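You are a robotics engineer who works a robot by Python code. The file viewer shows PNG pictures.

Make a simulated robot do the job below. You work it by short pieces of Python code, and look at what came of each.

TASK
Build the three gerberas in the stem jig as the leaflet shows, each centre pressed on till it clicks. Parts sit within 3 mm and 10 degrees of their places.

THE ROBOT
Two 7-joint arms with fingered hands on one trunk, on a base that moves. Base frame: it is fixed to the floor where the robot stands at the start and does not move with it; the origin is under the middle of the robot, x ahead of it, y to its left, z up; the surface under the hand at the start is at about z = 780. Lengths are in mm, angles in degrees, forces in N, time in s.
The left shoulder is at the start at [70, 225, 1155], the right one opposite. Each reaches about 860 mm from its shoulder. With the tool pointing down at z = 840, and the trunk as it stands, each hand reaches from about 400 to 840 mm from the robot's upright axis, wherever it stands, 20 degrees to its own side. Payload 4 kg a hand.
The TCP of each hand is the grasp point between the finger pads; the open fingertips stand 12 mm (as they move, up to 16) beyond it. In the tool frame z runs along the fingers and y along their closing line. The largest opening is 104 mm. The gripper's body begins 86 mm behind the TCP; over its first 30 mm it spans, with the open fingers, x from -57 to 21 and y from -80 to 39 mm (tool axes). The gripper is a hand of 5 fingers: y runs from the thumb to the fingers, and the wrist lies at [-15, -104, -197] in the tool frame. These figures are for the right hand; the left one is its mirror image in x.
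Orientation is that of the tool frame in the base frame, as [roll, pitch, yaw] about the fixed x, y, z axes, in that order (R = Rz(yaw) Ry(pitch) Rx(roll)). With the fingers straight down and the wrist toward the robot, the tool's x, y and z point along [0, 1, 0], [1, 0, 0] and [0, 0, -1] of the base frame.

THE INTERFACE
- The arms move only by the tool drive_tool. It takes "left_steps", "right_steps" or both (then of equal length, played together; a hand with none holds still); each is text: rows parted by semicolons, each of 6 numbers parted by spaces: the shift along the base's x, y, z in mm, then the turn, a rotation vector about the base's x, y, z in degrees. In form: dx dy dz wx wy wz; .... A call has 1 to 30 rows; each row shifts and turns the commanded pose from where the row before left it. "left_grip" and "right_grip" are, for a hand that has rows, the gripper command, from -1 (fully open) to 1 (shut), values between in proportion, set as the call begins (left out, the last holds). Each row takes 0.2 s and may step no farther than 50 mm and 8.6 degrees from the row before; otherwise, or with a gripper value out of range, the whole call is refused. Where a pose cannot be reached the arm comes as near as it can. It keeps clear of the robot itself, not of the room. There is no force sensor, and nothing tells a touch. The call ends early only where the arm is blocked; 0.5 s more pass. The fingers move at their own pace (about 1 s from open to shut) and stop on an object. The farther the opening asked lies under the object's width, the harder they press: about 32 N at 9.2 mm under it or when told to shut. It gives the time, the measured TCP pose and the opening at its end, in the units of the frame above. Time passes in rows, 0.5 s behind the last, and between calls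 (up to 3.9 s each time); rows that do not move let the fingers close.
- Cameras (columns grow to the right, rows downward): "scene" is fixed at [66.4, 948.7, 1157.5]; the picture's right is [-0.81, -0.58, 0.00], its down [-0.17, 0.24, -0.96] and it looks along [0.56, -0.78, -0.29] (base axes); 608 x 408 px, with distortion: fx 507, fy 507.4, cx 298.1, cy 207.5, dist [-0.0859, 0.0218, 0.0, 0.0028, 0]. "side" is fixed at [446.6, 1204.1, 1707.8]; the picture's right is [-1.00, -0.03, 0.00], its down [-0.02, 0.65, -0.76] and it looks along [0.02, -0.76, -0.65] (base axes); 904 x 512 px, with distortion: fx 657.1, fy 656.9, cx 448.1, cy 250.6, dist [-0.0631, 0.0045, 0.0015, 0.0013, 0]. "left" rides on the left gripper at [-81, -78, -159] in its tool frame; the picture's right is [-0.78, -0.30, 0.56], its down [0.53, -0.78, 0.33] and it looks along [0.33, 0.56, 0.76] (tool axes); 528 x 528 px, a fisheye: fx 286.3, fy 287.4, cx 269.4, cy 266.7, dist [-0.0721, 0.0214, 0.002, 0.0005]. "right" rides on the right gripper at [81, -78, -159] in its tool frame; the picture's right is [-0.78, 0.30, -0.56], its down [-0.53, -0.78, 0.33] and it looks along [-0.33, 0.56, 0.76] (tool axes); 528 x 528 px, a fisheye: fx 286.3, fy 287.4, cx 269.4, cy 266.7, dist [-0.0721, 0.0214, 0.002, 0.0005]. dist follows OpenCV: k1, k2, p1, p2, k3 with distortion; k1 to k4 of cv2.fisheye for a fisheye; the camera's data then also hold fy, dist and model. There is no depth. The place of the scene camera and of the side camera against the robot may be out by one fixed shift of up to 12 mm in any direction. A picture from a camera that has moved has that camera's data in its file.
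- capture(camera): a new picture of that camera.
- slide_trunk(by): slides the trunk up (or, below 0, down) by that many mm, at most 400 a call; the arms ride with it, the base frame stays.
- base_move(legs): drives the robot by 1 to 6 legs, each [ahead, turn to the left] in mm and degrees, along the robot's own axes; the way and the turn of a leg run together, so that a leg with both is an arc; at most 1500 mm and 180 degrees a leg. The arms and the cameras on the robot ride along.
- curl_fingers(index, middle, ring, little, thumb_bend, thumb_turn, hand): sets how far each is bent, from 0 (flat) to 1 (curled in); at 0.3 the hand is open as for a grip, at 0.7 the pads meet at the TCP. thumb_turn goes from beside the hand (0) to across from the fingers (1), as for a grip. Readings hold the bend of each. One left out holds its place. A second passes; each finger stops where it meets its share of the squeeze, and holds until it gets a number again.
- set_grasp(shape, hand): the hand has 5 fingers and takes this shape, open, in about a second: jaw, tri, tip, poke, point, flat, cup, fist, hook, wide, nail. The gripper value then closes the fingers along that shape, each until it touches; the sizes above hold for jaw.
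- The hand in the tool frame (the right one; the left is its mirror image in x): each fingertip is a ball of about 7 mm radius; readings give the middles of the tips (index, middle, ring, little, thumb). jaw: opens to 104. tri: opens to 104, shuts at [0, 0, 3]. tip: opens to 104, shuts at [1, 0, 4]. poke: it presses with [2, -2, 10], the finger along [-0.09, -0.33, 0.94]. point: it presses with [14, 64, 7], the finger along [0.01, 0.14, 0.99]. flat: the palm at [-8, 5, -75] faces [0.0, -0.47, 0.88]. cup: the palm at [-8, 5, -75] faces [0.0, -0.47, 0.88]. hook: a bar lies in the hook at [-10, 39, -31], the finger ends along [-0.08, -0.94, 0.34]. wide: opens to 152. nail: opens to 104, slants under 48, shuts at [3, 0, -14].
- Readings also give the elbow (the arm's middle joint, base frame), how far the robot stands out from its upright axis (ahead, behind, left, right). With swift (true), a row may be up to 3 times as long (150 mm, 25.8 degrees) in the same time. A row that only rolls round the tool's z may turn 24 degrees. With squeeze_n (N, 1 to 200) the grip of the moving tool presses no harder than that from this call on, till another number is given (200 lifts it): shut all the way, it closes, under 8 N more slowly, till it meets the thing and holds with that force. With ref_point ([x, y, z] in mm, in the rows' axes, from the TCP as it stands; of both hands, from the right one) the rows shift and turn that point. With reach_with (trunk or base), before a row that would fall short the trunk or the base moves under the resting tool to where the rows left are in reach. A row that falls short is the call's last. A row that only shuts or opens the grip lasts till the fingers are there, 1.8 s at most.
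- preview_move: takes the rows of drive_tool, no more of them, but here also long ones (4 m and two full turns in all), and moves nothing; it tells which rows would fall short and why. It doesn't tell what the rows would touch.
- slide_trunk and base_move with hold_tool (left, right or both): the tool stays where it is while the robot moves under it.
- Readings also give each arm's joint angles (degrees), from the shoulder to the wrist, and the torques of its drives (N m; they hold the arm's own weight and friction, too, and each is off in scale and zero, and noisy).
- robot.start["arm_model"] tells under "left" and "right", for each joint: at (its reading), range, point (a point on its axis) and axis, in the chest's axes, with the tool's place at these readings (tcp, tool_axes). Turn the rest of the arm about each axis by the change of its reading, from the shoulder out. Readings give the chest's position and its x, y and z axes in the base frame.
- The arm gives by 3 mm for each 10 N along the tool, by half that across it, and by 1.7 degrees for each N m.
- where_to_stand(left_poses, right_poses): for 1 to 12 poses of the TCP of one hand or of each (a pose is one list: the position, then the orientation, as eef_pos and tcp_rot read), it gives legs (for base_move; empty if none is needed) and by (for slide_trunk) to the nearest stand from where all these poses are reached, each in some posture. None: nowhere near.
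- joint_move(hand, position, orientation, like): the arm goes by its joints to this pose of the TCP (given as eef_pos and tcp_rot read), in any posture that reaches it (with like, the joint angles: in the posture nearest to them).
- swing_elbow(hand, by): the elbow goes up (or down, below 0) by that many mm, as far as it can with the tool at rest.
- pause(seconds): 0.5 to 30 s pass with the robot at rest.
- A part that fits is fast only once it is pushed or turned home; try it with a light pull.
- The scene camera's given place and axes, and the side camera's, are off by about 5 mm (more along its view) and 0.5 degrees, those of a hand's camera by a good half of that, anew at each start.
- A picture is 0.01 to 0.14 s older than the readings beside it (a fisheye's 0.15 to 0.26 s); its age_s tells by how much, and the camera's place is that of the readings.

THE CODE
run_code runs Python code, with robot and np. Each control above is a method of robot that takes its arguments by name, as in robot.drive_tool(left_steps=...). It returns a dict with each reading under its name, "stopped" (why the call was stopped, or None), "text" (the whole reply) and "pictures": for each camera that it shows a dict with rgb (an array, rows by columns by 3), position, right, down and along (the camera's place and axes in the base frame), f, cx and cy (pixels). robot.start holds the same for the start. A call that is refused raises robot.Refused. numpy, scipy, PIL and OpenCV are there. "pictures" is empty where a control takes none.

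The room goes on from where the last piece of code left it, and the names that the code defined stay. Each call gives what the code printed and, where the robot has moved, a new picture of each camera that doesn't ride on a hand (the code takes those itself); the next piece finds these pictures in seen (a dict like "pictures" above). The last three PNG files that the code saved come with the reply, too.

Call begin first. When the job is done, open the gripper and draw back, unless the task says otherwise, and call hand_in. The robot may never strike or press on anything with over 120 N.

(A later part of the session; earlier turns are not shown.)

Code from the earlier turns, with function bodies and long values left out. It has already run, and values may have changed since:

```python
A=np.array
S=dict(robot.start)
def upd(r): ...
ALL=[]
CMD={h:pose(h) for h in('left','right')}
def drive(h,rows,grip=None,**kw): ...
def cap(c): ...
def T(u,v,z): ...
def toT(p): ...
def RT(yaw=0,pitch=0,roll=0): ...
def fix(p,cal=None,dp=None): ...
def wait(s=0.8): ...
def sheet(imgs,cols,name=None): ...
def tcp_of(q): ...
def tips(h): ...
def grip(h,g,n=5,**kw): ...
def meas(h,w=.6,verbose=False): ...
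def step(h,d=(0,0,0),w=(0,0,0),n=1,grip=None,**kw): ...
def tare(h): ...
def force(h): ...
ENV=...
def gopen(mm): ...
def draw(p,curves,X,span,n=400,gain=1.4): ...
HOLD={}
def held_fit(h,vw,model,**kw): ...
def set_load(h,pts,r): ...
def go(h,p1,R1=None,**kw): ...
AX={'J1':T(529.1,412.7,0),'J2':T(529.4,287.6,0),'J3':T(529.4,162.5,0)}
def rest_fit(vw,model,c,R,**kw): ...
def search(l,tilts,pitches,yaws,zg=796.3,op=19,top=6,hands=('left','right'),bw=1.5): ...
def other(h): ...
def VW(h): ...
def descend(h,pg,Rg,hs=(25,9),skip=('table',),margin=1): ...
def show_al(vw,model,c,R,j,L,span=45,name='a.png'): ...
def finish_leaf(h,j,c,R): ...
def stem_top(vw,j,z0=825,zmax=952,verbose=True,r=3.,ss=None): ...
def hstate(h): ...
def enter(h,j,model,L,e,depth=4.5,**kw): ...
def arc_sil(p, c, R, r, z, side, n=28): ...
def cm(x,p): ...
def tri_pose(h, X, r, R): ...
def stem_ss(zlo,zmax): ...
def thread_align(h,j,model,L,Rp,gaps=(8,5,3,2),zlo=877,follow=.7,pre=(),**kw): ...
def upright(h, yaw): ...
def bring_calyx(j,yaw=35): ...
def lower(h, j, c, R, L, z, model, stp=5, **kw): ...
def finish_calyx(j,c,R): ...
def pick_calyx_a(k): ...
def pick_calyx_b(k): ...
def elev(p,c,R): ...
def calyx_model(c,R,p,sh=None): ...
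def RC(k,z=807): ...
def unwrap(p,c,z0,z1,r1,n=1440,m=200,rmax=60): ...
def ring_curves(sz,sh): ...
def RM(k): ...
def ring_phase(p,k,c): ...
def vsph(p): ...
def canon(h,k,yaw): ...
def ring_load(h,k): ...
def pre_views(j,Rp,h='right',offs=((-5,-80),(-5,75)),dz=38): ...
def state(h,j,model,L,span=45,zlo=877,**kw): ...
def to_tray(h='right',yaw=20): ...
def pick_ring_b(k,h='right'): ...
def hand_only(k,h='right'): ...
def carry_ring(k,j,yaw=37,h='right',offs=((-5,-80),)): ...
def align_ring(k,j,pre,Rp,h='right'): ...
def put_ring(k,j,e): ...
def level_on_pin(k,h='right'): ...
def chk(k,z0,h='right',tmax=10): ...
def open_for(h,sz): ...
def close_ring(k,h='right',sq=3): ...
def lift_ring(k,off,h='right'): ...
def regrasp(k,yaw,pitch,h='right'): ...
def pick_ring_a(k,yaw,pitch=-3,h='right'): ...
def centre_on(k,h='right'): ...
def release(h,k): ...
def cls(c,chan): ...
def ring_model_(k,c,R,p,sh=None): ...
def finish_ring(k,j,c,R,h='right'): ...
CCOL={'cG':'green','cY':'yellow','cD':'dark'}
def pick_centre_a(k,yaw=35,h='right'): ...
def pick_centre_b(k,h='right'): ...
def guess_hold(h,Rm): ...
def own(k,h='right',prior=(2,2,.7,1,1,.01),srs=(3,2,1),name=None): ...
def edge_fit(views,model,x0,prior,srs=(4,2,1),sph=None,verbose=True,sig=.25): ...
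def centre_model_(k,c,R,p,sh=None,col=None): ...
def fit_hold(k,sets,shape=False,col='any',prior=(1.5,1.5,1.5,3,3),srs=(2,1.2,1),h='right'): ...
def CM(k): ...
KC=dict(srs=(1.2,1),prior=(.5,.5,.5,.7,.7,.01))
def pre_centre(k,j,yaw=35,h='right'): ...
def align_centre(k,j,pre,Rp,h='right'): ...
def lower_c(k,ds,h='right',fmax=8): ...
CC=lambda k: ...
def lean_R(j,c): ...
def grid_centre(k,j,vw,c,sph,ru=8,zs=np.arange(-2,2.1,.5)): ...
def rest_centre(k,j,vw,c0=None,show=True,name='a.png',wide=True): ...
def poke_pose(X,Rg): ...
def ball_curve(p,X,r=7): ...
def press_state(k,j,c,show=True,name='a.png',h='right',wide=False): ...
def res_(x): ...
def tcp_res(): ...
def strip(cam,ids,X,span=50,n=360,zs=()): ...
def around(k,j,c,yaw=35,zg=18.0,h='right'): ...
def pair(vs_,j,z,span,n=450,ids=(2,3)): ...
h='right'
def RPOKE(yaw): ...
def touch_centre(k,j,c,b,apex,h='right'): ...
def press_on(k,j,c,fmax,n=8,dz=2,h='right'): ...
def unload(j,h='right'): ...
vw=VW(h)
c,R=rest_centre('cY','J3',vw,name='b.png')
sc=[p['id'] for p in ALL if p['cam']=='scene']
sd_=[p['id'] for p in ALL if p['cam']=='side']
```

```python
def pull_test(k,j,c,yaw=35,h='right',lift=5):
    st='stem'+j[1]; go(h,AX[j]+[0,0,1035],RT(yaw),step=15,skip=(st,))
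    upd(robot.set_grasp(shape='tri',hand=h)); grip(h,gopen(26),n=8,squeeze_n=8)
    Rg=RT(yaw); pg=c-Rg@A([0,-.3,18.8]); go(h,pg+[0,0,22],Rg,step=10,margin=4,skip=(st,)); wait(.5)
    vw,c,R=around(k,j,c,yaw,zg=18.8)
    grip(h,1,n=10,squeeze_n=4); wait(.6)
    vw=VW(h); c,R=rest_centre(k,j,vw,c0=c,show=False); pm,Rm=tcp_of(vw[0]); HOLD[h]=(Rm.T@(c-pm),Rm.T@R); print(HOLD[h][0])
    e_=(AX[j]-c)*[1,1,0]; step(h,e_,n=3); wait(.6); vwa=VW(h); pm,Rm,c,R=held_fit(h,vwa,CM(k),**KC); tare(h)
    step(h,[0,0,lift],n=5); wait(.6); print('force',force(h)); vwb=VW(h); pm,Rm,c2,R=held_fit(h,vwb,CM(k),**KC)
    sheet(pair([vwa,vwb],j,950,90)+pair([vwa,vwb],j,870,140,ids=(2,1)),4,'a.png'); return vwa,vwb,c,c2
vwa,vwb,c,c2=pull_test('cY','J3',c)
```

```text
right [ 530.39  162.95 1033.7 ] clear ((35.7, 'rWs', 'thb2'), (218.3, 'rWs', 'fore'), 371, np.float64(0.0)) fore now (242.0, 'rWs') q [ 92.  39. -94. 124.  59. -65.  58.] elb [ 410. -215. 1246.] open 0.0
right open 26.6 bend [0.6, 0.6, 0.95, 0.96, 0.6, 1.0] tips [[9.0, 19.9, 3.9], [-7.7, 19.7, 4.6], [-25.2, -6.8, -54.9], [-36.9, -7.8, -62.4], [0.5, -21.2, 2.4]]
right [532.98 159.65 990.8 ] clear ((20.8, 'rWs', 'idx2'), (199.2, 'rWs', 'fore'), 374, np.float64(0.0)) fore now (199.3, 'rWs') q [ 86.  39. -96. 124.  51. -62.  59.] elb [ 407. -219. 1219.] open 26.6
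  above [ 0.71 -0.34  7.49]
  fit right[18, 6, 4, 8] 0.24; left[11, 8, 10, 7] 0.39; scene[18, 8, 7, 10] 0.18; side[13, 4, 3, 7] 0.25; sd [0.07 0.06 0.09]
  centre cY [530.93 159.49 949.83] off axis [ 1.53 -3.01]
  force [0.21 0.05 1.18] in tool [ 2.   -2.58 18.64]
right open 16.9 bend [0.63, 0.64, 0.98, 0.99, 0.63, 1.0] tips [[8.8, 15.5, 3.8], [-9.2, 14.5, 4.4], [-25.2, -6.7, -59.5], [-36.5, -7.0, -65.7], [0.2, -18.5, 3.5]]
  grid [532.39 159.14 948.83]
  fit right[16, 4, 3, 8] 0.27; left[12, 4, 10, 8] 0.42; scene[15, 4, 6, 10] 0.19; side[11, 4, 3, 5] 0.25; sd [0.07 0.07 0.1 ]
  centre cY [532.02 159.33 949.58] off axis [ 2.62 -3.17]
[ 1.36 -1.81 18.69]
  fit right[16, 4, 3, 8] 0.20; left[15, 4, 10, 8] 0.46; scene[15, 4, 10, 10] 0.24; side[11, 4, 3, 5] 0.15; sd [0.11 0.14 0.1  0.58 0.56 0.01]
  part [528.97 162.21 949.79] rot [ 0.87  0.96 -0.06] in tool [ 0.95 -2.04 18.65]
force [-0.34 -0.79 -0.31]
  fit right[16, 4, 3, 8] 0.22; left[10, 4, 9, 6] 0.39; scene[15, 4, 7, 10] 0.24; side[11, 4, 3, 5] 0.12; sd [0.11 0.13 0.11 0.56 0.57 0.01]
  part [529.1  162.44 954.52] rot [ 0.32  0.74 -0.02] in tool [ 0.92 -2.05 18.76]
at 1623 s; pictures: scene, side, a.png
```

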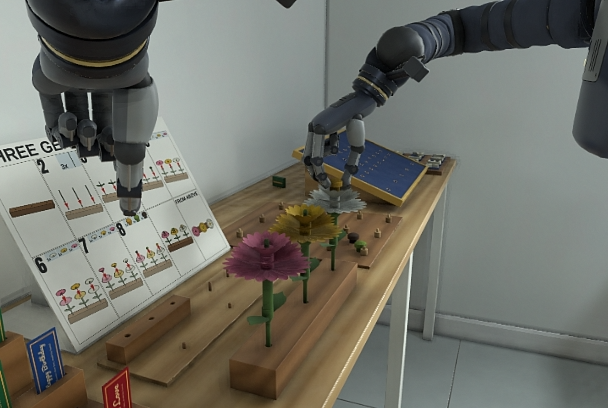

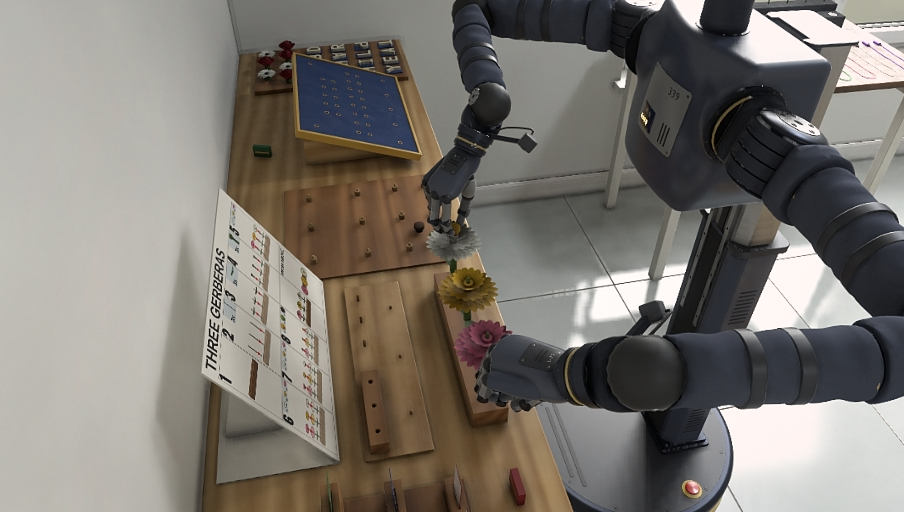

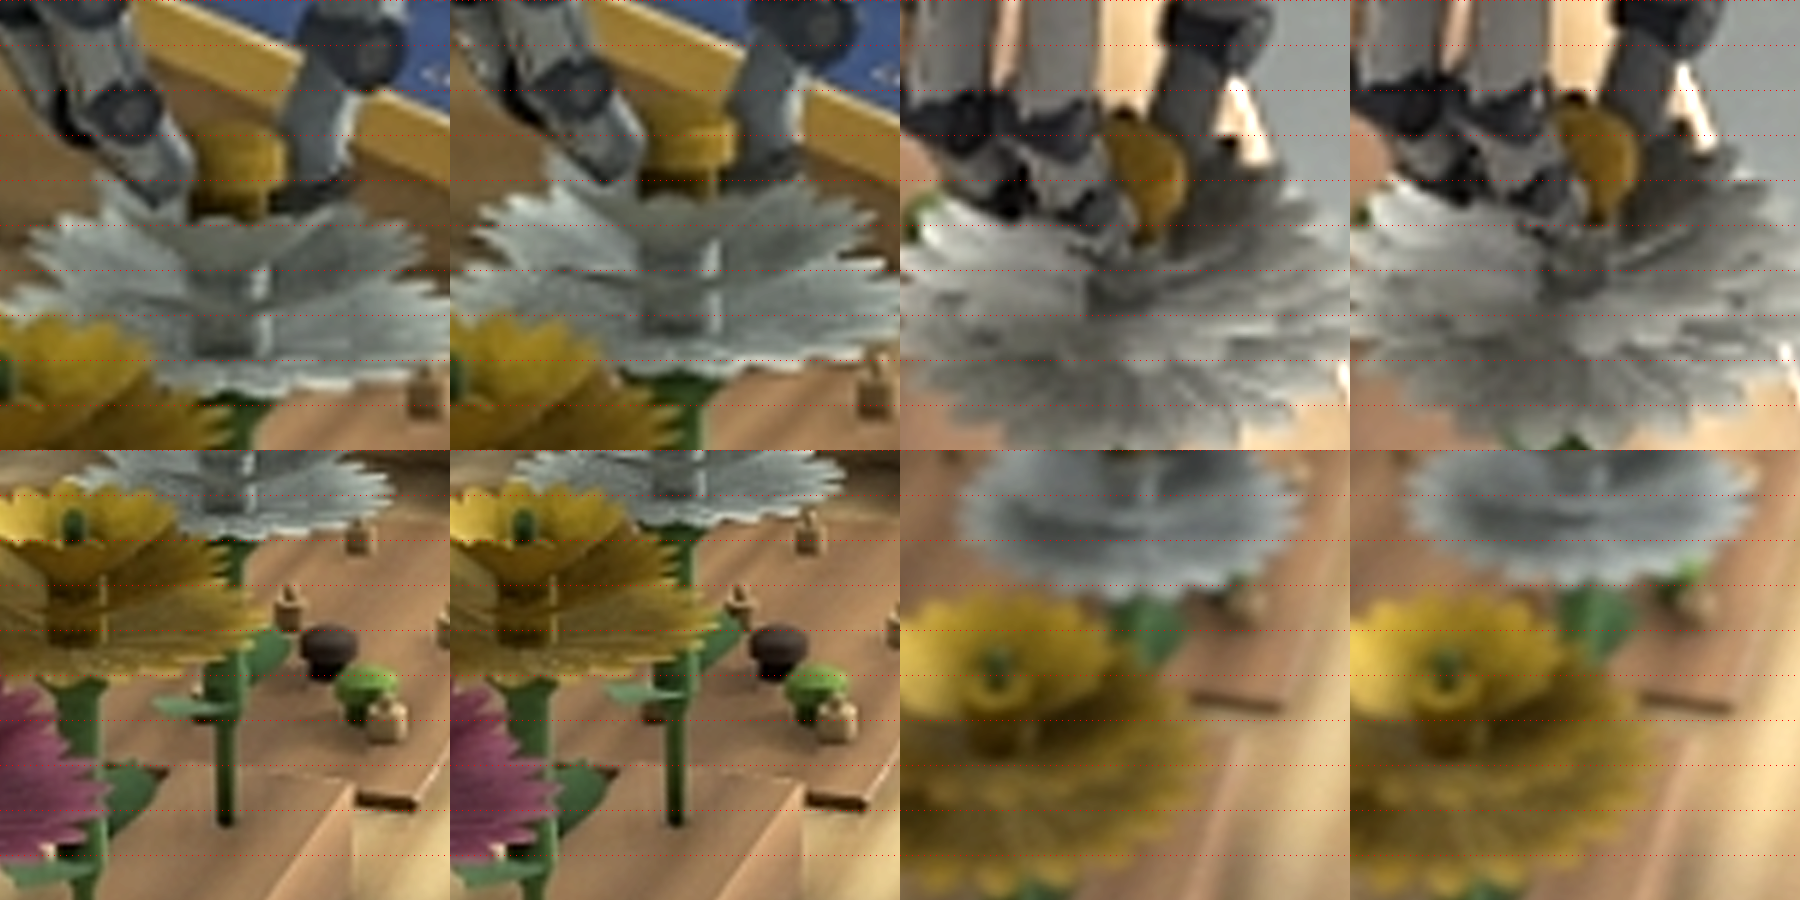

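```python
def set_back(k,j,c2,h='right',op=25):
    step(h,(AX[j]-c2)*[1,1,0]+[0,0,949.6-c2[2]],n=6); wait(.6); vw=VW(h); pm,Rm,c,R=held_fit(h,vw,CM(k),**KC); print(force(h))
    drive(h,[np.zeros(6)]*3,None,squeeze_n=1); grip(h,gopen(op),n=8,squeeze_n=2); wait(.6)
    vw=VW(h); c,R=rest_centre(k,j,vw,c0=c,show=False); pm,Rm=tcp_of(vw[0]); ct=Rm.T@(c-pm); print(ct)
    step(h,Rm@A([np.clip(ct[0]*.6,-1.5,1.5),np.clip(ct[1]-.5,-2,2)*.7,0])+[0,0,2],n=4); wait(.5); vw=VW(h); c,R=rest_centre(k,j,vw,c0=c,show=False)
    step(h,[0,0,8],n=8); wait(.5); vw=VW(h); c,R=rest_centre(k,j,vw,c0=c,show=False)
    step(h,[0,0,25],n=5); wait(.6); vw=VW(h); return rest_centre(k,j,vw,c0=c,name='b.png')
c,R=set_back('cY','J3',c2)
```

```text
fit right[16, 4, 3, 8] 0.19; left[15, 4, 9, 9] 0.46; scene[15, 4, 9, 10] 0.25; side[11, 4, 3, 5] 0.19; sd [0.11 0.14 0.1  0.57 0.57 0.01]
  part [528.94 161.92 949.69] rot [ 0.25  1.13 -0.05] in tool [ 0.9  -2.06 18.62]
[ 0.22  0.23 -0.39]
right open 25.8 bend [0.61, 0.62, 0.97, 0.98, 0.6, 1.0] tips [[8.5, 18.5, 3.8], [-8.8, 18.3, 3.1], [-24.8, -7.0, -58.2], [-35.4, -8.1, -65.2], [0.3, -20.1, 3.2]]
  grid [528.68 163.01 949.69]
  fit right[18, 7, 4] 0.22; left[15, 6, 10, 9] 0.45; scene[18, 8, 9, 10] 0.18; side[13, 4, 3, 6] 0.24; sd [0.07 0.06 0.09]
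  centre cY [528.8  163.05 949.86] off axis [-0.6   0.55]
[ 1.83 -1.56 18.36]
  grid [528.33 161.11 949.36]
  fit right[18, 5, 3] 0.25; left[14, 5, 10, 10] 0.55; scene[18, 6, 10, 10] 0.18; side[12, 4, 3, 5] 0.21; sd [0.07 0.06 0.09]
  centre cY [528.18 161.56 949.98] off axis [-1.22 -0.94]
  grid [530.27 157.45 949.48]
  fit right[15, 4, 3] 0.16; left[8, 4, 9, 9] 0.52; scene[18, 8, 9, 10] 0.20; side[9, 4, 3, 8] 0.28; sd [0.08 0.06 0.09]
  centre cY [530.32 158.26 949.93] off axis [ 0.92 -4.24]
  grid [529.83 158.38 949.43]
  fit right[11, 6, 6] 0.18; left[15, 8, 10, 7] 0.47; scene[18, 8, 8, 10] 0.15; side[11, 8, 6, 8] 0.22; sd [0.07 0.07 0.09]
  centre cY [529.92 158.71 950.07] off axis [ 0.52 -3.79]
at 1638 s; pictures: scene, side, b.png
```

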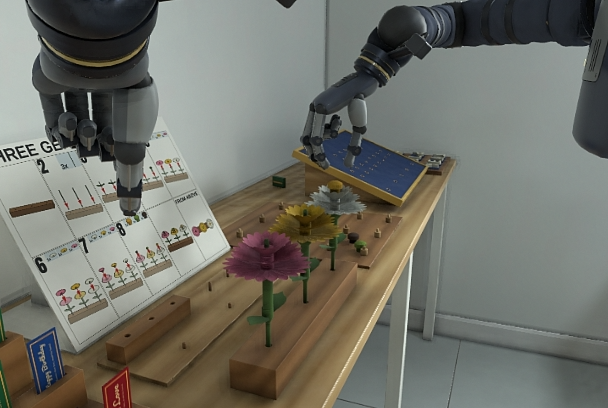

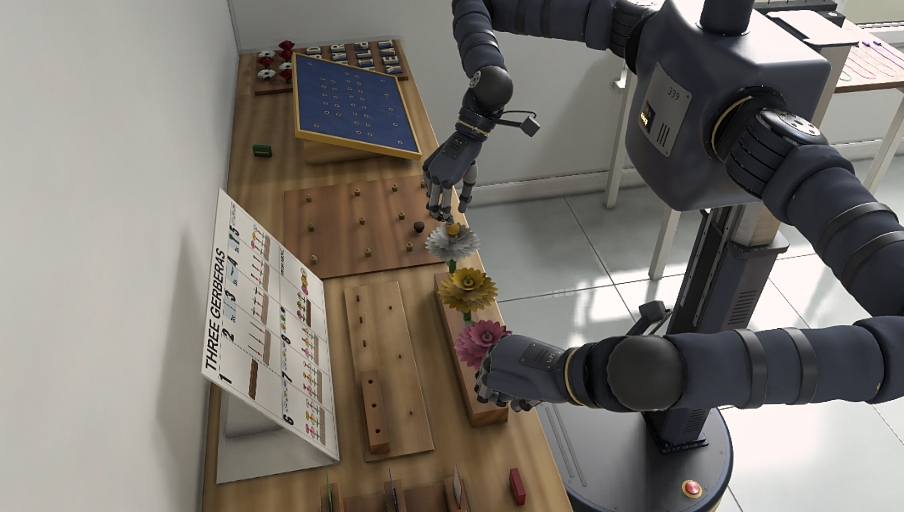

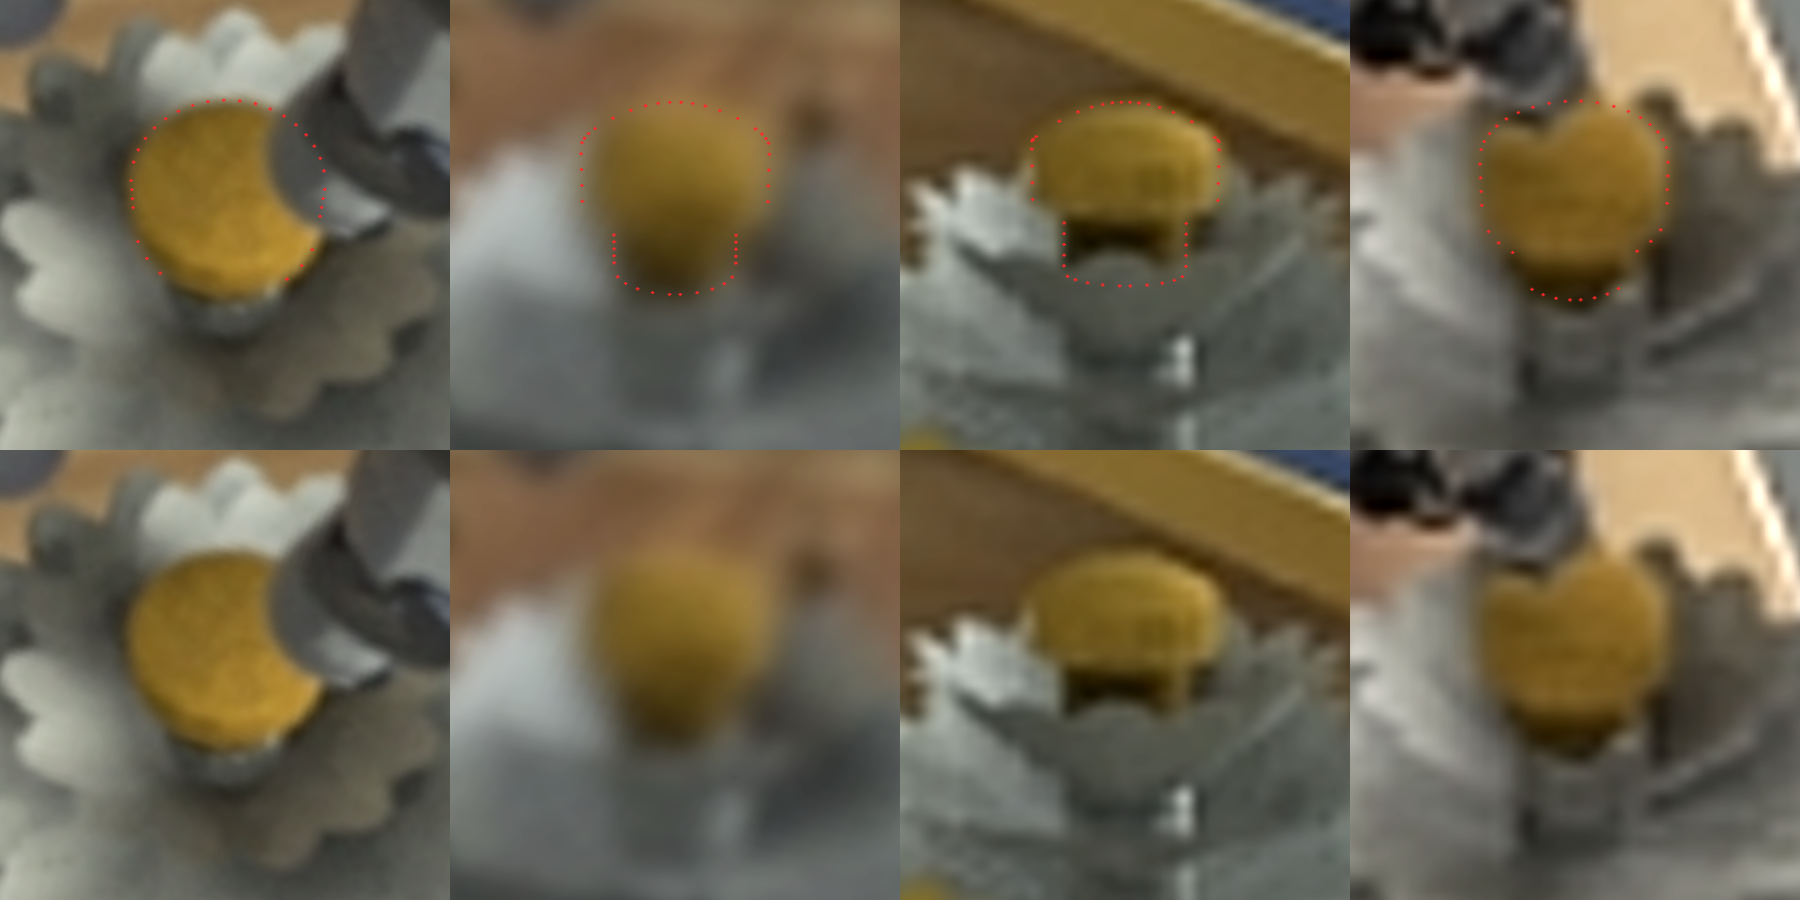

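```python
print({k_:v_ for k_,v_ in ENV.items() if k_.startswith(('c','stem','rW'))})
u_,v_,_z=toT(AX['J3']); ENV['cY']=('c',u_,v_,15,949,972)
to_tray(); pick_centre_a('cG',30)
```

```text
{'cards': ('b', (545, 535, 780), (800, 900, 935)), 'stem1': ('c', np.float64(528.8577280185717), np.float64(412.51590614962845), 3, 820, 959), 'stem2': ('c', np.float64(529.089634765722), np.float64(287.56061905818336), 3, 820, 959), 'stem3': ('c', np.float64(529.3067837323334), np.float64(162.61778718260226), 3, 820, 959), 'calJ3': ('c', np.float64(529.3999999999999), np.float64(162.49999999999997), 15, 905, 922.5), 'caltJ3': ('c', np.float64(529.3999999999999), np.float64(162.49999999999997), 6, 872, 910), 'calJ2': ('c', np.float64(529.4), np.float64(287.6), 15, 905, 922.5), 'caltJ2': ('c', np.float64(529.4), np.float64(287.6), 6, 872, 910), 'calJ1': ('c', np.float64(529.0999999999999), np.float64(412.7), 15, 905, 922.5), 'caltJ1': ('c', np.float64(529.0999999999999), np.float64(412.7), 6, 872, 910), 'cG': ('c', np.float64(531.6955018213011), np.float64(-23.348633244304004), 12.2, 786, 806), 'cD': ('c', np.float64(558.7037015789764), np.float64(-64.70009131146391), 12.2, 786, 806), 'rWl': ('c', np.float64(529.3999999999999), np.float64(162.49999999999997), 52.2, 922.0, 931.5), 'rWm': ('c', np.float64(529.3999999999999), np.float64(162.49999999999997), 41.4, 931.0, 946.7), 'rWs': ('c', np.float64(529.3999999999999), np.float64(162.49999999999997), 28.4, 939.7, 959.3000000000001)}
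right [ 527.75  162.67 1039.4 ] clear ((30.3, 'cY', 'mid2'), (229.3, 'cY', 'fore'), 371, np.float64(0.0)) fore now (237.4, 'cY') q [ 91.  39. -93. 125.  59. -65.  58.] elb [ 403. -218. 1246.] open 23.6
right [ 680.23  -59.73 1028.8 ] clear ((56.8, 'cY', 'idx2'), (240.0, 'cY', 'fore'), 400, np.float64(0.0)) fore now (296.3, 'blue') q [ 90.  57. -92.  96.  76. -54.  24.] elb [ 336. -291. 1238.] open 23.7
right [530.92 -24.94 902.9 ] clear ((86.4, 'cG', 'mid2'), (228.1, 'rWm', 'fore'), 554, np.float64(0.0)) fore now (229.5, 'rWm') q [  75.   68. -100.  123.   47.  -42.   41.] elb [ 269. -326. 1195.] open 23.7
right open 33.5 bend [0.56, 0.56, 0.95, 0.96, 0.57, 1.0] tips [[7.9, 25.7, 3.8], [-9.2, 25.3, 3.7], [-24.6, -6.9, -54.5], [-36.3, -8.2, -62.3], [0.4, -25.6, 2.8]]
right [530.03 -22.26 853.2 ] clear ((38.3, 'cG', 'mid2'), (200.6, 'rWl', 'fore'), 572, np.float64(0.0)) fore now (201.9, 'rWl') q [  68.   66. -100.  118.   40.  -37.   44.] elb [ 280. -315. 1178.] open 33.5
right [532.42 -24.28 824.5 ] clear ((21.9, 'pegc0', 'idx2'), (185.4, 'pegc1', 'fore'), 579, np.float64(0.0)) fore now (185.1, 'pegc1') q [  64.   64. -100.  114.   36.  -34.   45.] elb [ 279. -312. 1157.] open 33.5
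  servo [-1.61  0.45 -0.44] [-0.17  0.02 -0.37] 27
  servo [-0.39 -0.04 -0.78] [-0.16 -0.02  0.11] 26
at grasp, off [-0.71  0.36 -0.6 ] force [ 0.35  0.16 -0.63]
  centre err [ 1.03 -0.41  0.79] 26
  centre err [-0.35  0.12  0.91] 26
  centre err [-0.13  0.19 -0.11] 26
  fit right[18, 8, 6, 7] 0.24; left[14, 5, 4, 6] 0.47; scene[18, 8, 10, 8] 0.19; side[15, 4, 3, 8] 0.43; sd [0.11 0.09 0.12 0.29 0.29 0.01]
  part [533.14 -23.73 785.  ] rot [ -0.08   0.05 -13.6 ] in tool [-0.62  1.04 17.77]
[[7.9, 25.7, 3.8], [-9.2, 25.3, 3.7], [-24.6, -6.9, -54.5], [-36.3, -8.2, -62.3], [0.4, -25.6, 2.8]]
at 1654 s; pictures: scene, side, a.png
```

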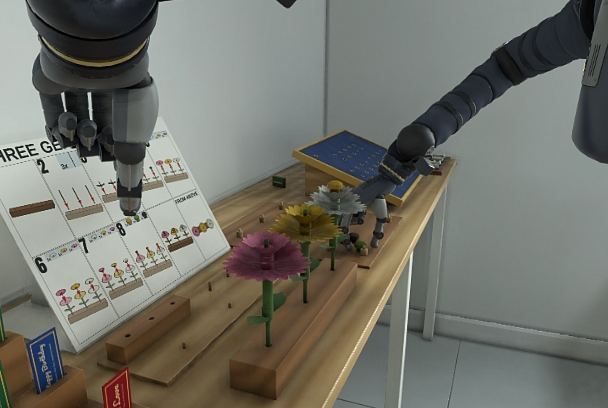

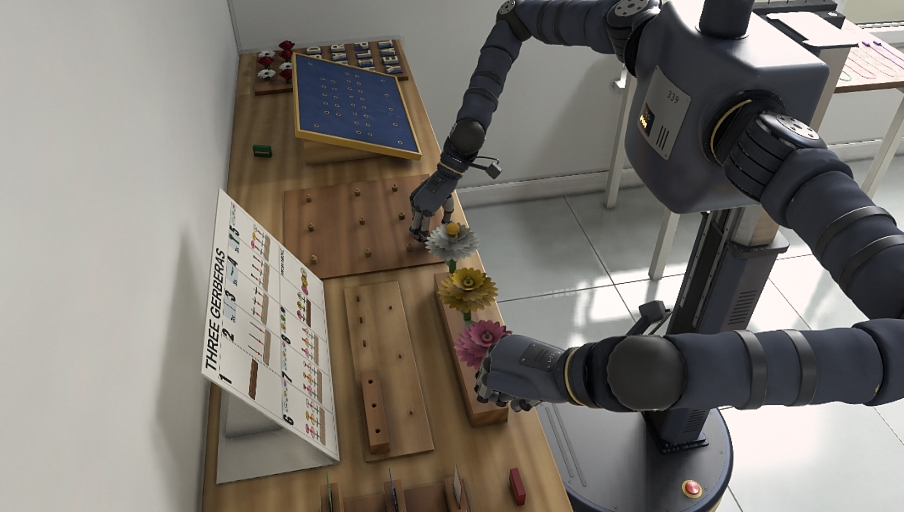

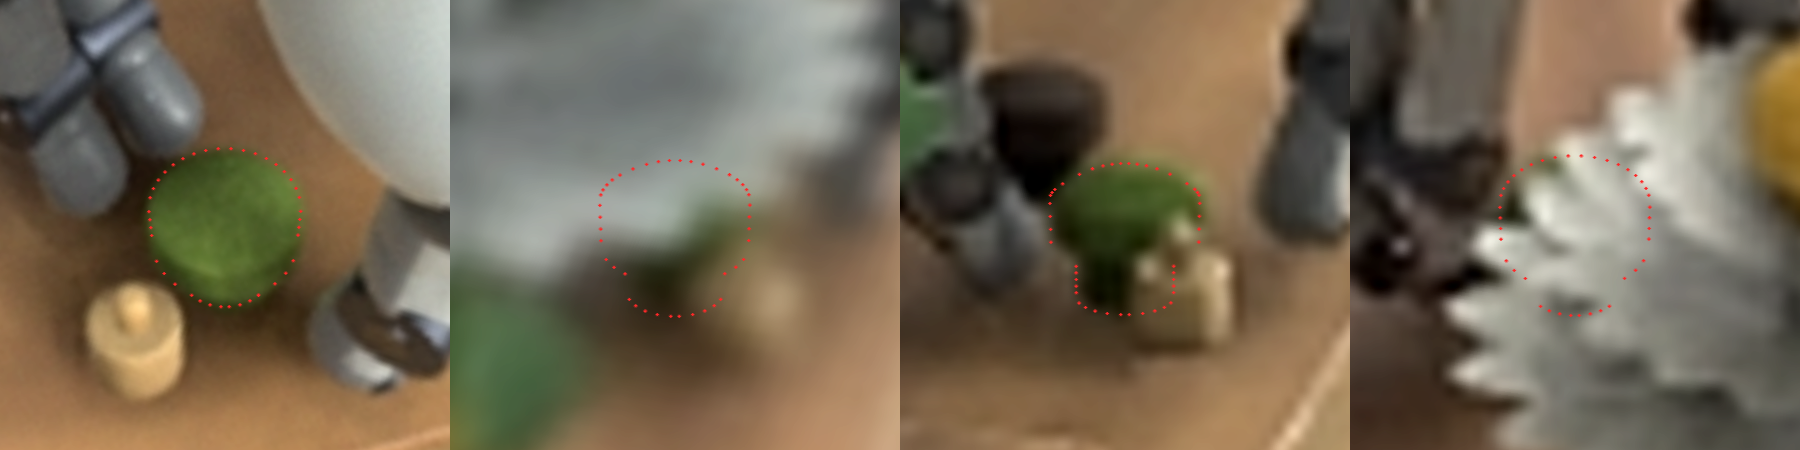

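```python
def crop(h='right'):
    wait(.6); q=fix(cap(h)); pm,Rm=tcp_of(q); return draw(q,[],pm+Rm@[0,-2,5],70,450)
ims=[]
grip(h,1,n=10,squeeze_n=4); ims.append(crop())
step(h,[0,0,4],n=3); ims.append(crop()); step(h,[0,0,8],n=3); ims.append(crop()); print(S['right_opening'],tips(h)[[0,1,4]])
HOLD[h]=(A([0,-2.7,17.3]),RT(30).T)
ims.append(own('cG',prior=(1.5,1.5,.5,1,1,.01),srs=(2.5,1.5,1)))
_=sheet(ims,4,'a.png')
```

```text
right open 14.8 bend [0.62, 0.63, 0.99, 1.0, 0.65, 1.0] tips [[8.3, 16.5, 4.1], [-7.7, 16.8, 3.9], [-25.5, -6.3, -60.7], [-36.9, -5.9, -67.4], [1.2, -14.7, 4.4]]
16.5 [[  9.3  16.5   3.7]
 [ -8.9  15.8   4.1]
 [  1.4 -15.8   3.3]]
  fit right[18, 4, 3] 0.20; sd [0.4  0.22 0.45 0.87 0.95 0.01]
  own [ 0.36  0.9  16.88] axis [0.18 0.18] [[9.3, 16.5, 3.7], [-8.9, 15.8, 4.1], [1.4, -15.8, 3.3]]
at 1661 s; pictures: scene, side, a.png
```

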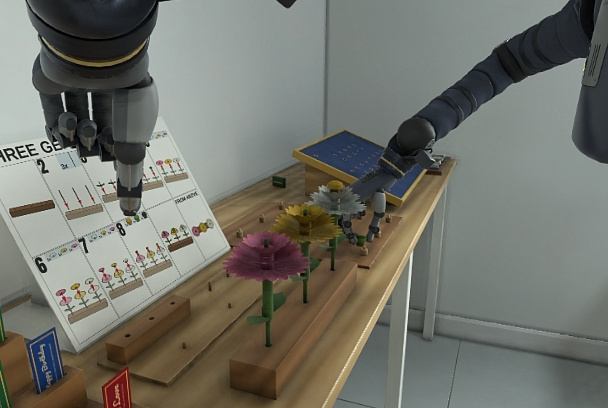

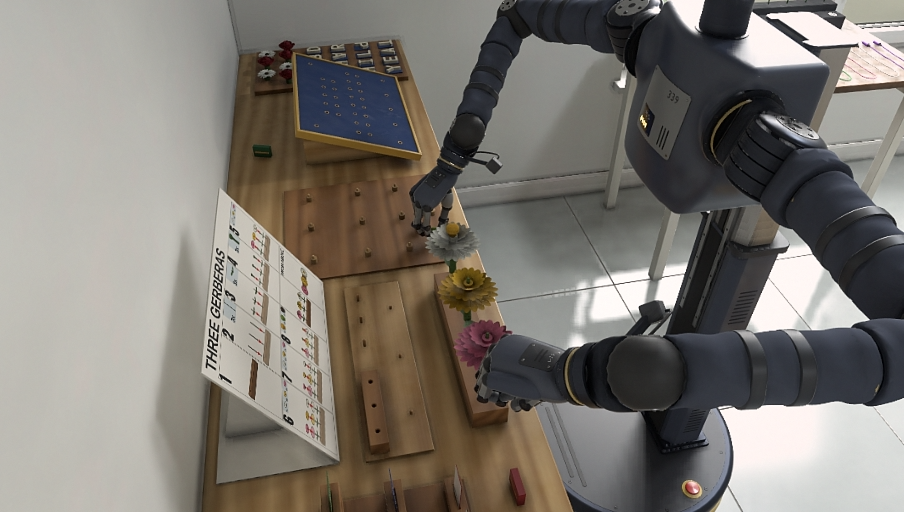

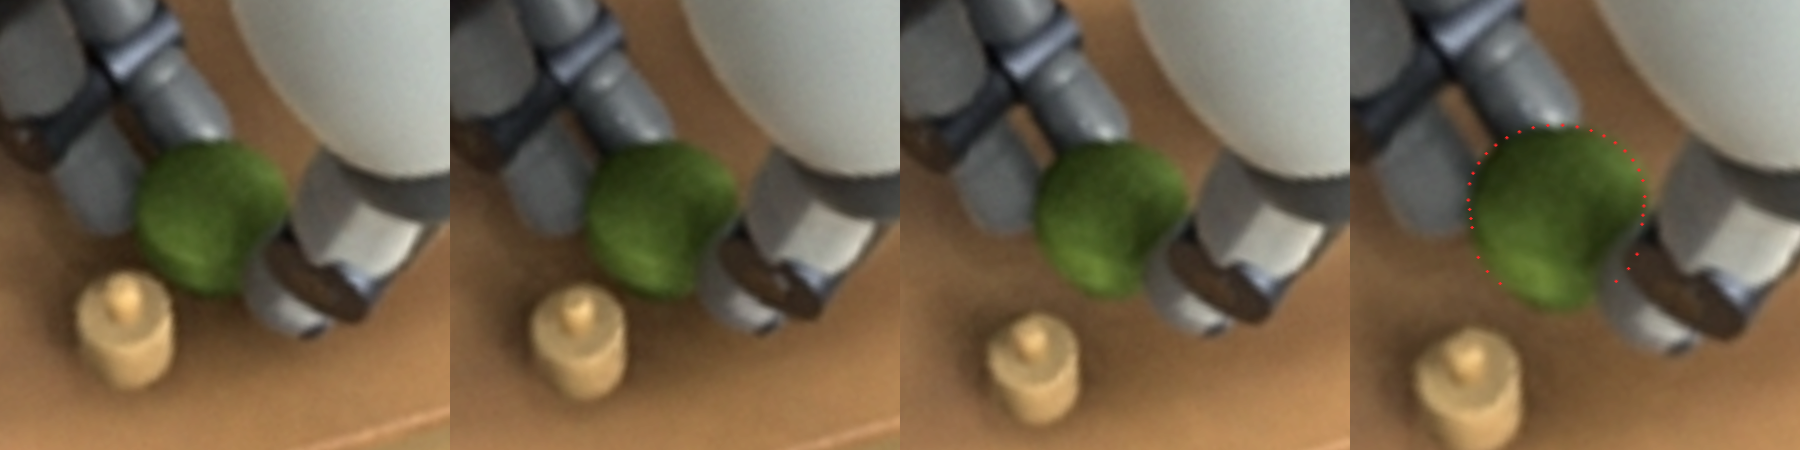

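```python
def carry_view(k,h='right'):
    ENV.pop(k,None); set_load(h,[(0,0,7),(0,0,12)],[8,12])
    step(h,[0,0,30],n=4)
    go(h,T(560,-30,900),step=15); go(h,T(600,0,1030),RT(35),step=20); go(h,T(600,330,1040),step=25)
    VH_=[]
    for p_,y_ in((T(560,430,1030),35),(T(560,430,1030),65),(T(600,400,1030),12)):
        go(h,p_,RT(y_),step=20); VH_.append(VW(h))
    return VH_
VH=carry_view('cG')
fit_hold('cG',VH,col=CCOL['cG'],srs=(2,1.5)); _=fit_hold('cG',VH,srs=(1.2,1,1))
```

```text
right [560.67 -29.15 900.9 ] clear ((35.2, 'pegc0', 'load'), (209.9, 'rWl', 'fore'), 560, np.float64(0.0)) fore now (225.7, 'rWm') q [  76.   66. -100.  116.   53.  -40.   35.] elb [ 288. -320. 1194.] open 14.4
right [ 600.59   -0.23 1029.  ] clear ((90.8, 'pegPs', 'load'), (239.6, 'rWm', 'fore'), 535, np.float64(0.0)) fore now (294.8, 'cY') q [ 91.  61. -93. 113.  77. -53.  22.] elb [ 316. -304. 1238.] open 14.4
right [ 598.67  330.39 1041.4 ] clear ((66.5, 'cY', 'thb2'), (219.5, 'cY', 'fore'), 208, np.float64(0.0)) fore now (223.9, 'cY') q [ 93.   7. -92.  92.  62. -65.  57.] elb [ 469.  -48. 1252.] open 14.5
right [ 560.64  430.03 1030.9 ] clear ((53.3, 'rPs', 'load'), (219.2, 'cY', 'fore'), 103, np.float64(0.0)) fore now (219.9, 'cY') q [ 92. -10. -93.  81.  60. -67.  63.] elb [ 462.   48. 1244.] open 14.5
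right [ 558.95  429.   1029.4 ] clear ((53.3, 'rPs', 'load'), (204.5, 'cY', 'fore'), 100, np.float64(0.0)) fore now (205.9, 'cY') q [ 88.  -5. -89.  77.  76. -55.  20.] elb [ 465.   26. 1224.] open 14.5
right [ 600.62  399.68 1030.2 ] clear ((53.1, 'rPs', 'load'), (209.5, 'cY', 'fore'), 107, np.float64(0.0)) fore now (215.9, 'cY') q [ 91. -11. -93.  76.  56. -78.  78.] elb [ 462.   55. 1242.] open 14.5
  fit right[17, 4, 3, 8] 0.32; left[17, 4, 4, 7] 0.40; scene[15, 4, 10, 10] 0.17; side[9, 4, 3, 0] 0.12; right[17, 4, 3, 8] 0.19; left[13, 4, 3, 4] 0.26; scene[12, 4, 9, 4] 0.16; side[0, 0, 0, 0] 0.00; right[17, 4, 3, 8] 0.33; left[13, 1, 5, 10] 0.26; scene[13, 1, 10, 10] 0.17; side[16, 4, 3, 3] 0.16; sd [0.13 0.12 0.14 0.45 0.54 0.  ]
hold [ 0.89  1.17 17.01] axis [-3.29 -0.7 ] shape [ 7.6  11.5   8.35 11.65 16.4  21.3 ] d [-0.62  0.61 -0.22 -1.13  0.12 -0.3  -0.15  0.33 -0.83]
  fit right[17, 4, 3, 8] 0.38; left[16, 4, 4, 8] 0.38; scene[15, 4, 10, 10] 0.18; side[10, 4, 3, 3] 0.15; right[17, 4, 3, 8] 0.17; left[13, 4, 3, 7] 0.20; scene[12, 4, 10, 5] 0.23; side[1, 0, 0, 3] 0.27; right[17, 4, 3, 8] 0.31; left[13, 1, 5, 10] 0.26; scene[14, 1, 10, 10] 0.16; side[16, 4, 3, 8] 0.15; sd [0.12 0.12 0.14 0.45 0.53 0.  ]
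hold [ 1.08  1.17 16.95] axis [-3.9  -1.02] shape [ 7.6  11.5   8.35 11.65 16.4  21.3 ] d [-0.54  0.57 -0.28 -1.06  0.33 -0.33 -0.15  0.3  -0.87]
at 1676 s; pictures: scene, side, a.png
```

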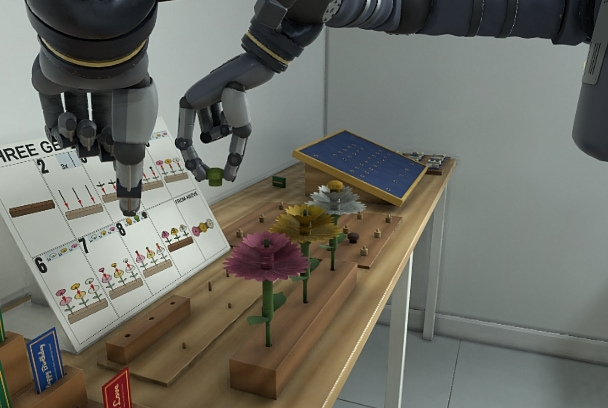

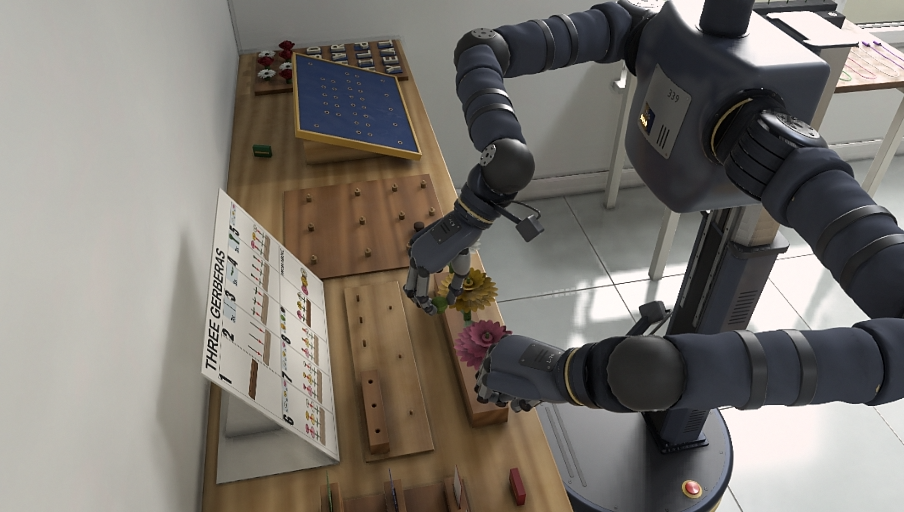

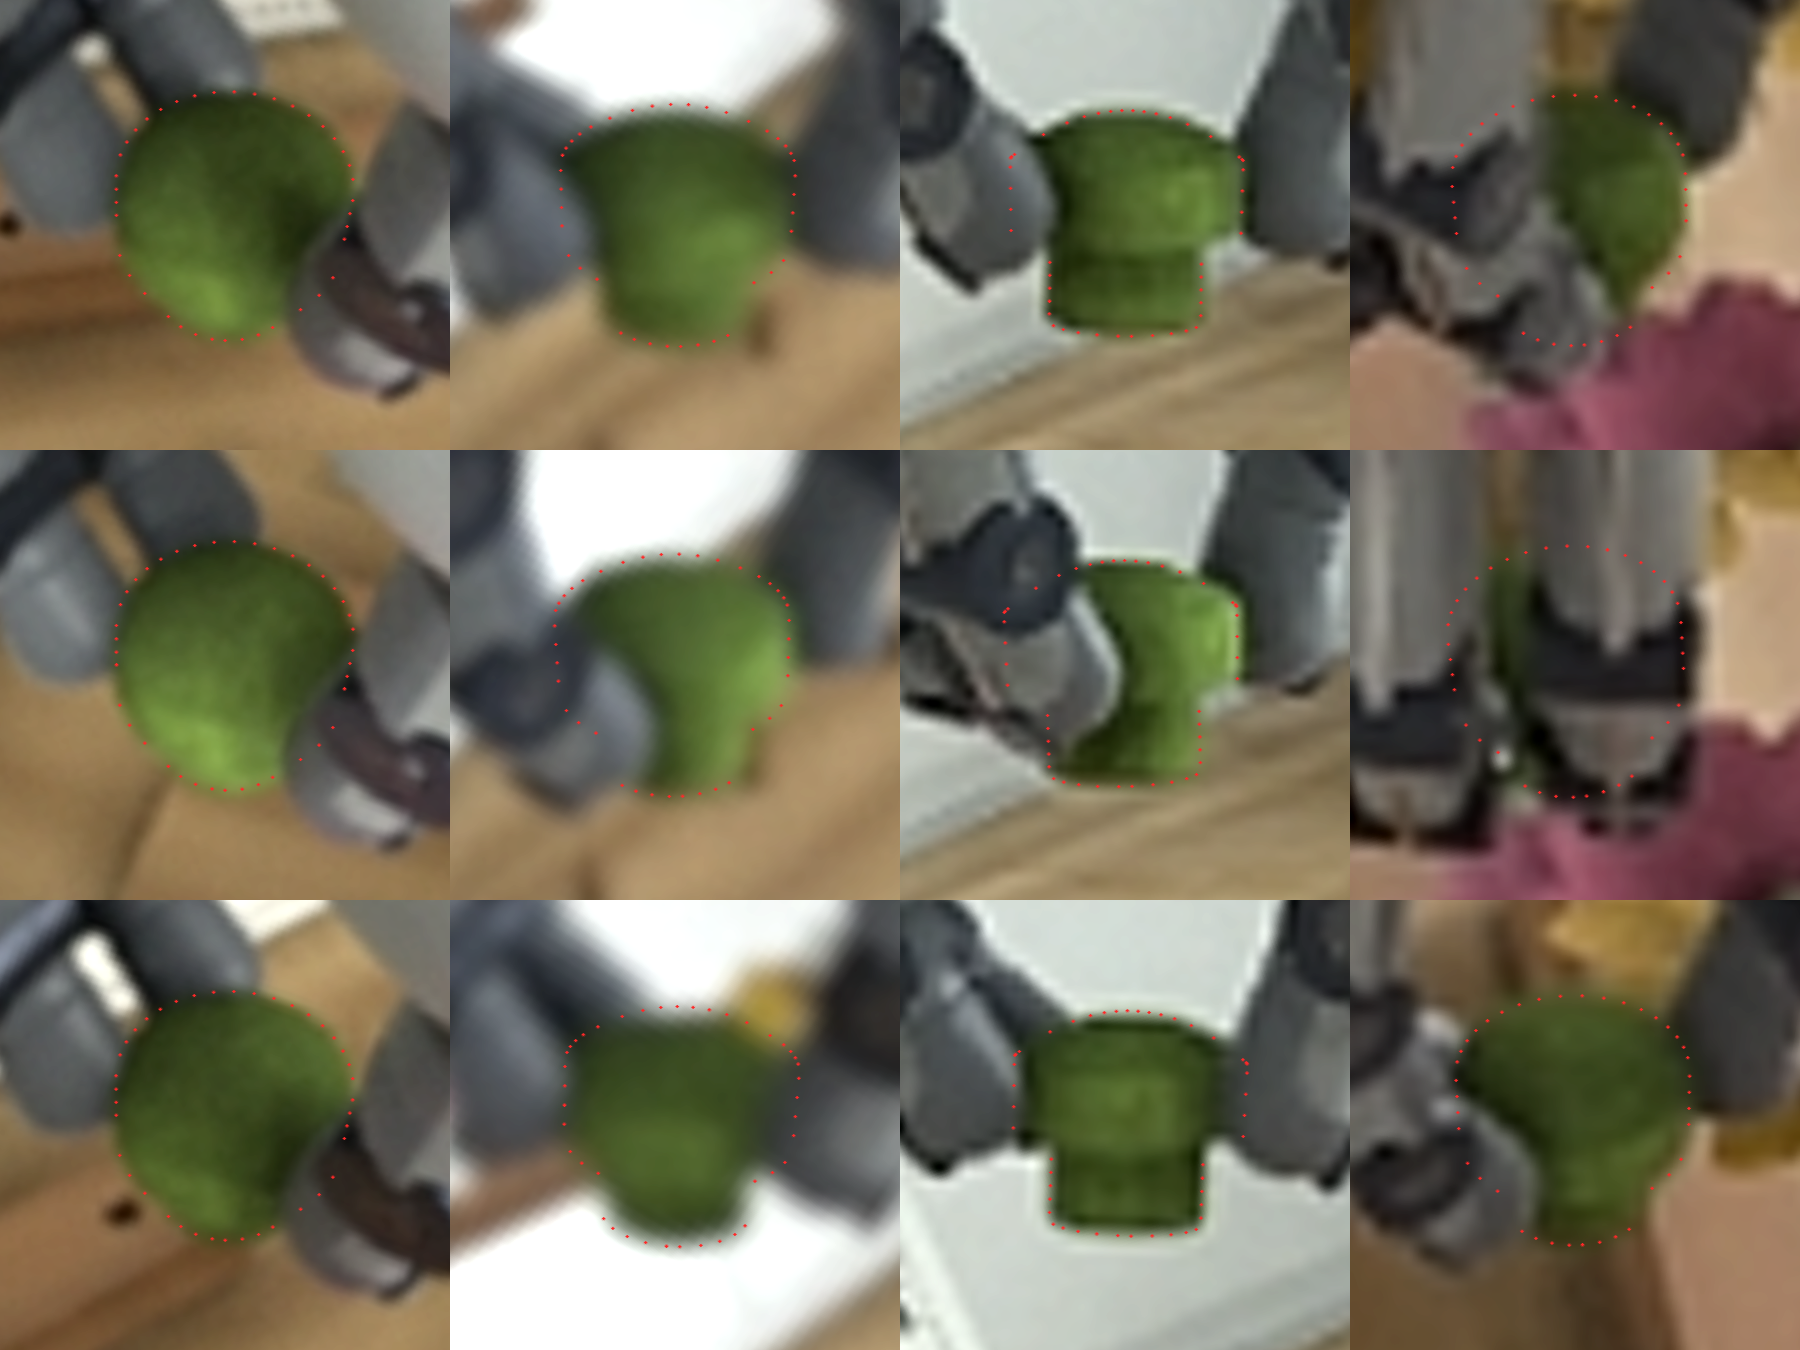

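```python
pre,Rp=pre_centre('cG','J2')
vw,c,R,e=align_centre('cG','J2',pre,Rp)
```

```text
right [ 520.4   242.43 1025.7 ] clear ((50.1, 'rYs', 'load'), (216.9, 'cY', 'fore'), 149, np.float64(0.0)) fore now (222.7, 'cY') q [ 91.  21. -94. 118.  55. -74.  67.] elb [ 453. -127. 1244.] open 13.8
right [524.01 242.48 992.1 ] clear ((20.3, 'rYs', 'load'), (190.1, 'cY', 'fore'), 290, np.float64(0.0)) fore now (188.5, 'cY') q [ 87.  21. -96. 117.  50. -71.  67.] elb [ 456. -128. 1225.] open 13.8
  stem [529.7  287.31] [531.13 286.22] | right n9 +0.02; scene n16 +0.01; side n1 -0.98 sd [0.12 0.07]
right [504.69 257.45 991.8 ] clear ((17.1, 'rYs', 'load'), (196.5, 'cY', 'fore'), 278, np.float64(0.0)) fore now (198.0, 'cY') q [ 89.  18. -97. 118.  51. -74.  71.] elb [ 459. -108. 1227.] open 13.8
  stem [529.66 287.37] [531.03 286.32] | right n9 +0.01; scene n17 -0.00 sd [0.13 0.07]
  stem [529.69 287.32] [531.12 286.26] | right n9 +0.06; scene n17 +0.01; side n1 -0.99; right n9 -0.05 sd [0.12 0.05]
right [530.78 286.63 992.7 ] clear ((14.7, 'rYs', 'load'), (190.5, 'cY', 'fore'), 246, np.float64(0.0)) fore now (190.8, 'cY') q [ 89.  13. -96. 110.  52. -72.  68.] elb [ 467.  -84. 1224.] open 13.8
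  fit right[17, 4, 3, 6] 0.24; left[14, 4, 3, 10] 0.21; scene[14, 4, 10, 8] 0.14; side[9, 4, 3, 2] 0.13; sd [0.11 0.13 0.08 0.58 0.56 0.01]
  part [531.9  287.1  975.42] rot [ 0.17  0.23 -8.56] in tool [ 1.    1.35 17.23]
  MOUTH err [ -0.78  -0.84 -17.12] turn [0.12 0.19 0.  ]
  fit right[16, 4, 3, 7] 0.22; left[14, 4, 3, 9] 0.33; scene[14, 4, 10, 8] 0.21; side[9, 4, 3, 2] 0.19; sd [0.11 0.13 0.09 0.57 0.56 0.01]
  part [531.34 285.58 966.57] rot [ 0.27 -0.35 -8.41] in tool [ 0.9   1.53 17.34]
  MOUTH err [-0.22  0.68 -8.27] turn [0.06 0.78 0.  ]
  fit right[17, 4, 3, 5] 0.18; left[15, 4, 3, 8] 0.23; scene[14, 3, 10, 8] 0.15; side[9, 4, 3, 2] 0.19; sd [0.11 0.13 0.08 0.57 0.55 0.01]
  part [530.93 286.32 963.46] rot [ 0.2  -0.77 -8.53] in tool [ 0.77  1.5  17.56]
  MOUTH err [ 0.2  -0.06 -5.16] turn [0.17 1.2  0.01]
  fit right[14, 3, 3, 7] 0.31; left[14, 4, 2, 7] 0.26; scene[13, 4, 10, 8] 0.21; side[9, 4, 3, 1] 0.35; sd [0.12 0.14 0.09 0.6  0.59 0.01]
  part [531.15 286.7  961.9 ] rot [-0.27 -0.75 -8.52] in tool [ 0.71  1.69 17.67]
  MOUTH err [-0.03 -0.44 -3.6 ] turn [0.63 1.14 0.  ]
  fit right[16, 3, 3, 7] 0.28; left[15, 4, 2, 8] 0.35; scene[14, 4, 10, 8] 0.09; side[9, 4, 3, 1] 0.23; sd [0.12 0.14 0.09 0.59 0.57 0.01]
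  part [531.05 285.62 960.66] rot [-0.32 -1.09 -8.52] in tool [ 0.49  1.59 17.77]
  MOUTH err [ 0.07  0.64 -2.36] turn [0.71 1.48 0.  ]
  fit right[16, 4, 3, 6] 0.26; left[15, 4, 3, 7] 0.23; scene[14, 4, 10, 8] 0.19; side[10, 4, 3, 2] 0.16; sd [0.12 0.14 0.09 0.6  0.56 0.01]
  part [530.76 285.84 959.25] rot [ 0.26  0.26 -8.34] in tool [ 0.86  1.49 17.27]
  MOUTH err [ 0.37  0.42 -0.95] turn [0.03 0.17 0.  ]
  fit right[17, 4, 3, 7] 0.21; left[15, 4, 2, 8] 0.35; scene[14, 4, 10, 9] 0.14; side[10, 4, 3, 1] 0.18; sd [0.11 0.14 0.09 0.58 0.56 0.01]
  part [530.85 286.36 960.36] rot [ 0.16  0.66 -8.4 ] in tool [ 0.63  1.45 17.76]
  MOUTH err [ 0.28 -0.1  -2.06] turn [ 0.1  -0.23 -0.  ]
at 1693 s; pictures: scene, side, b.png, a.png
```

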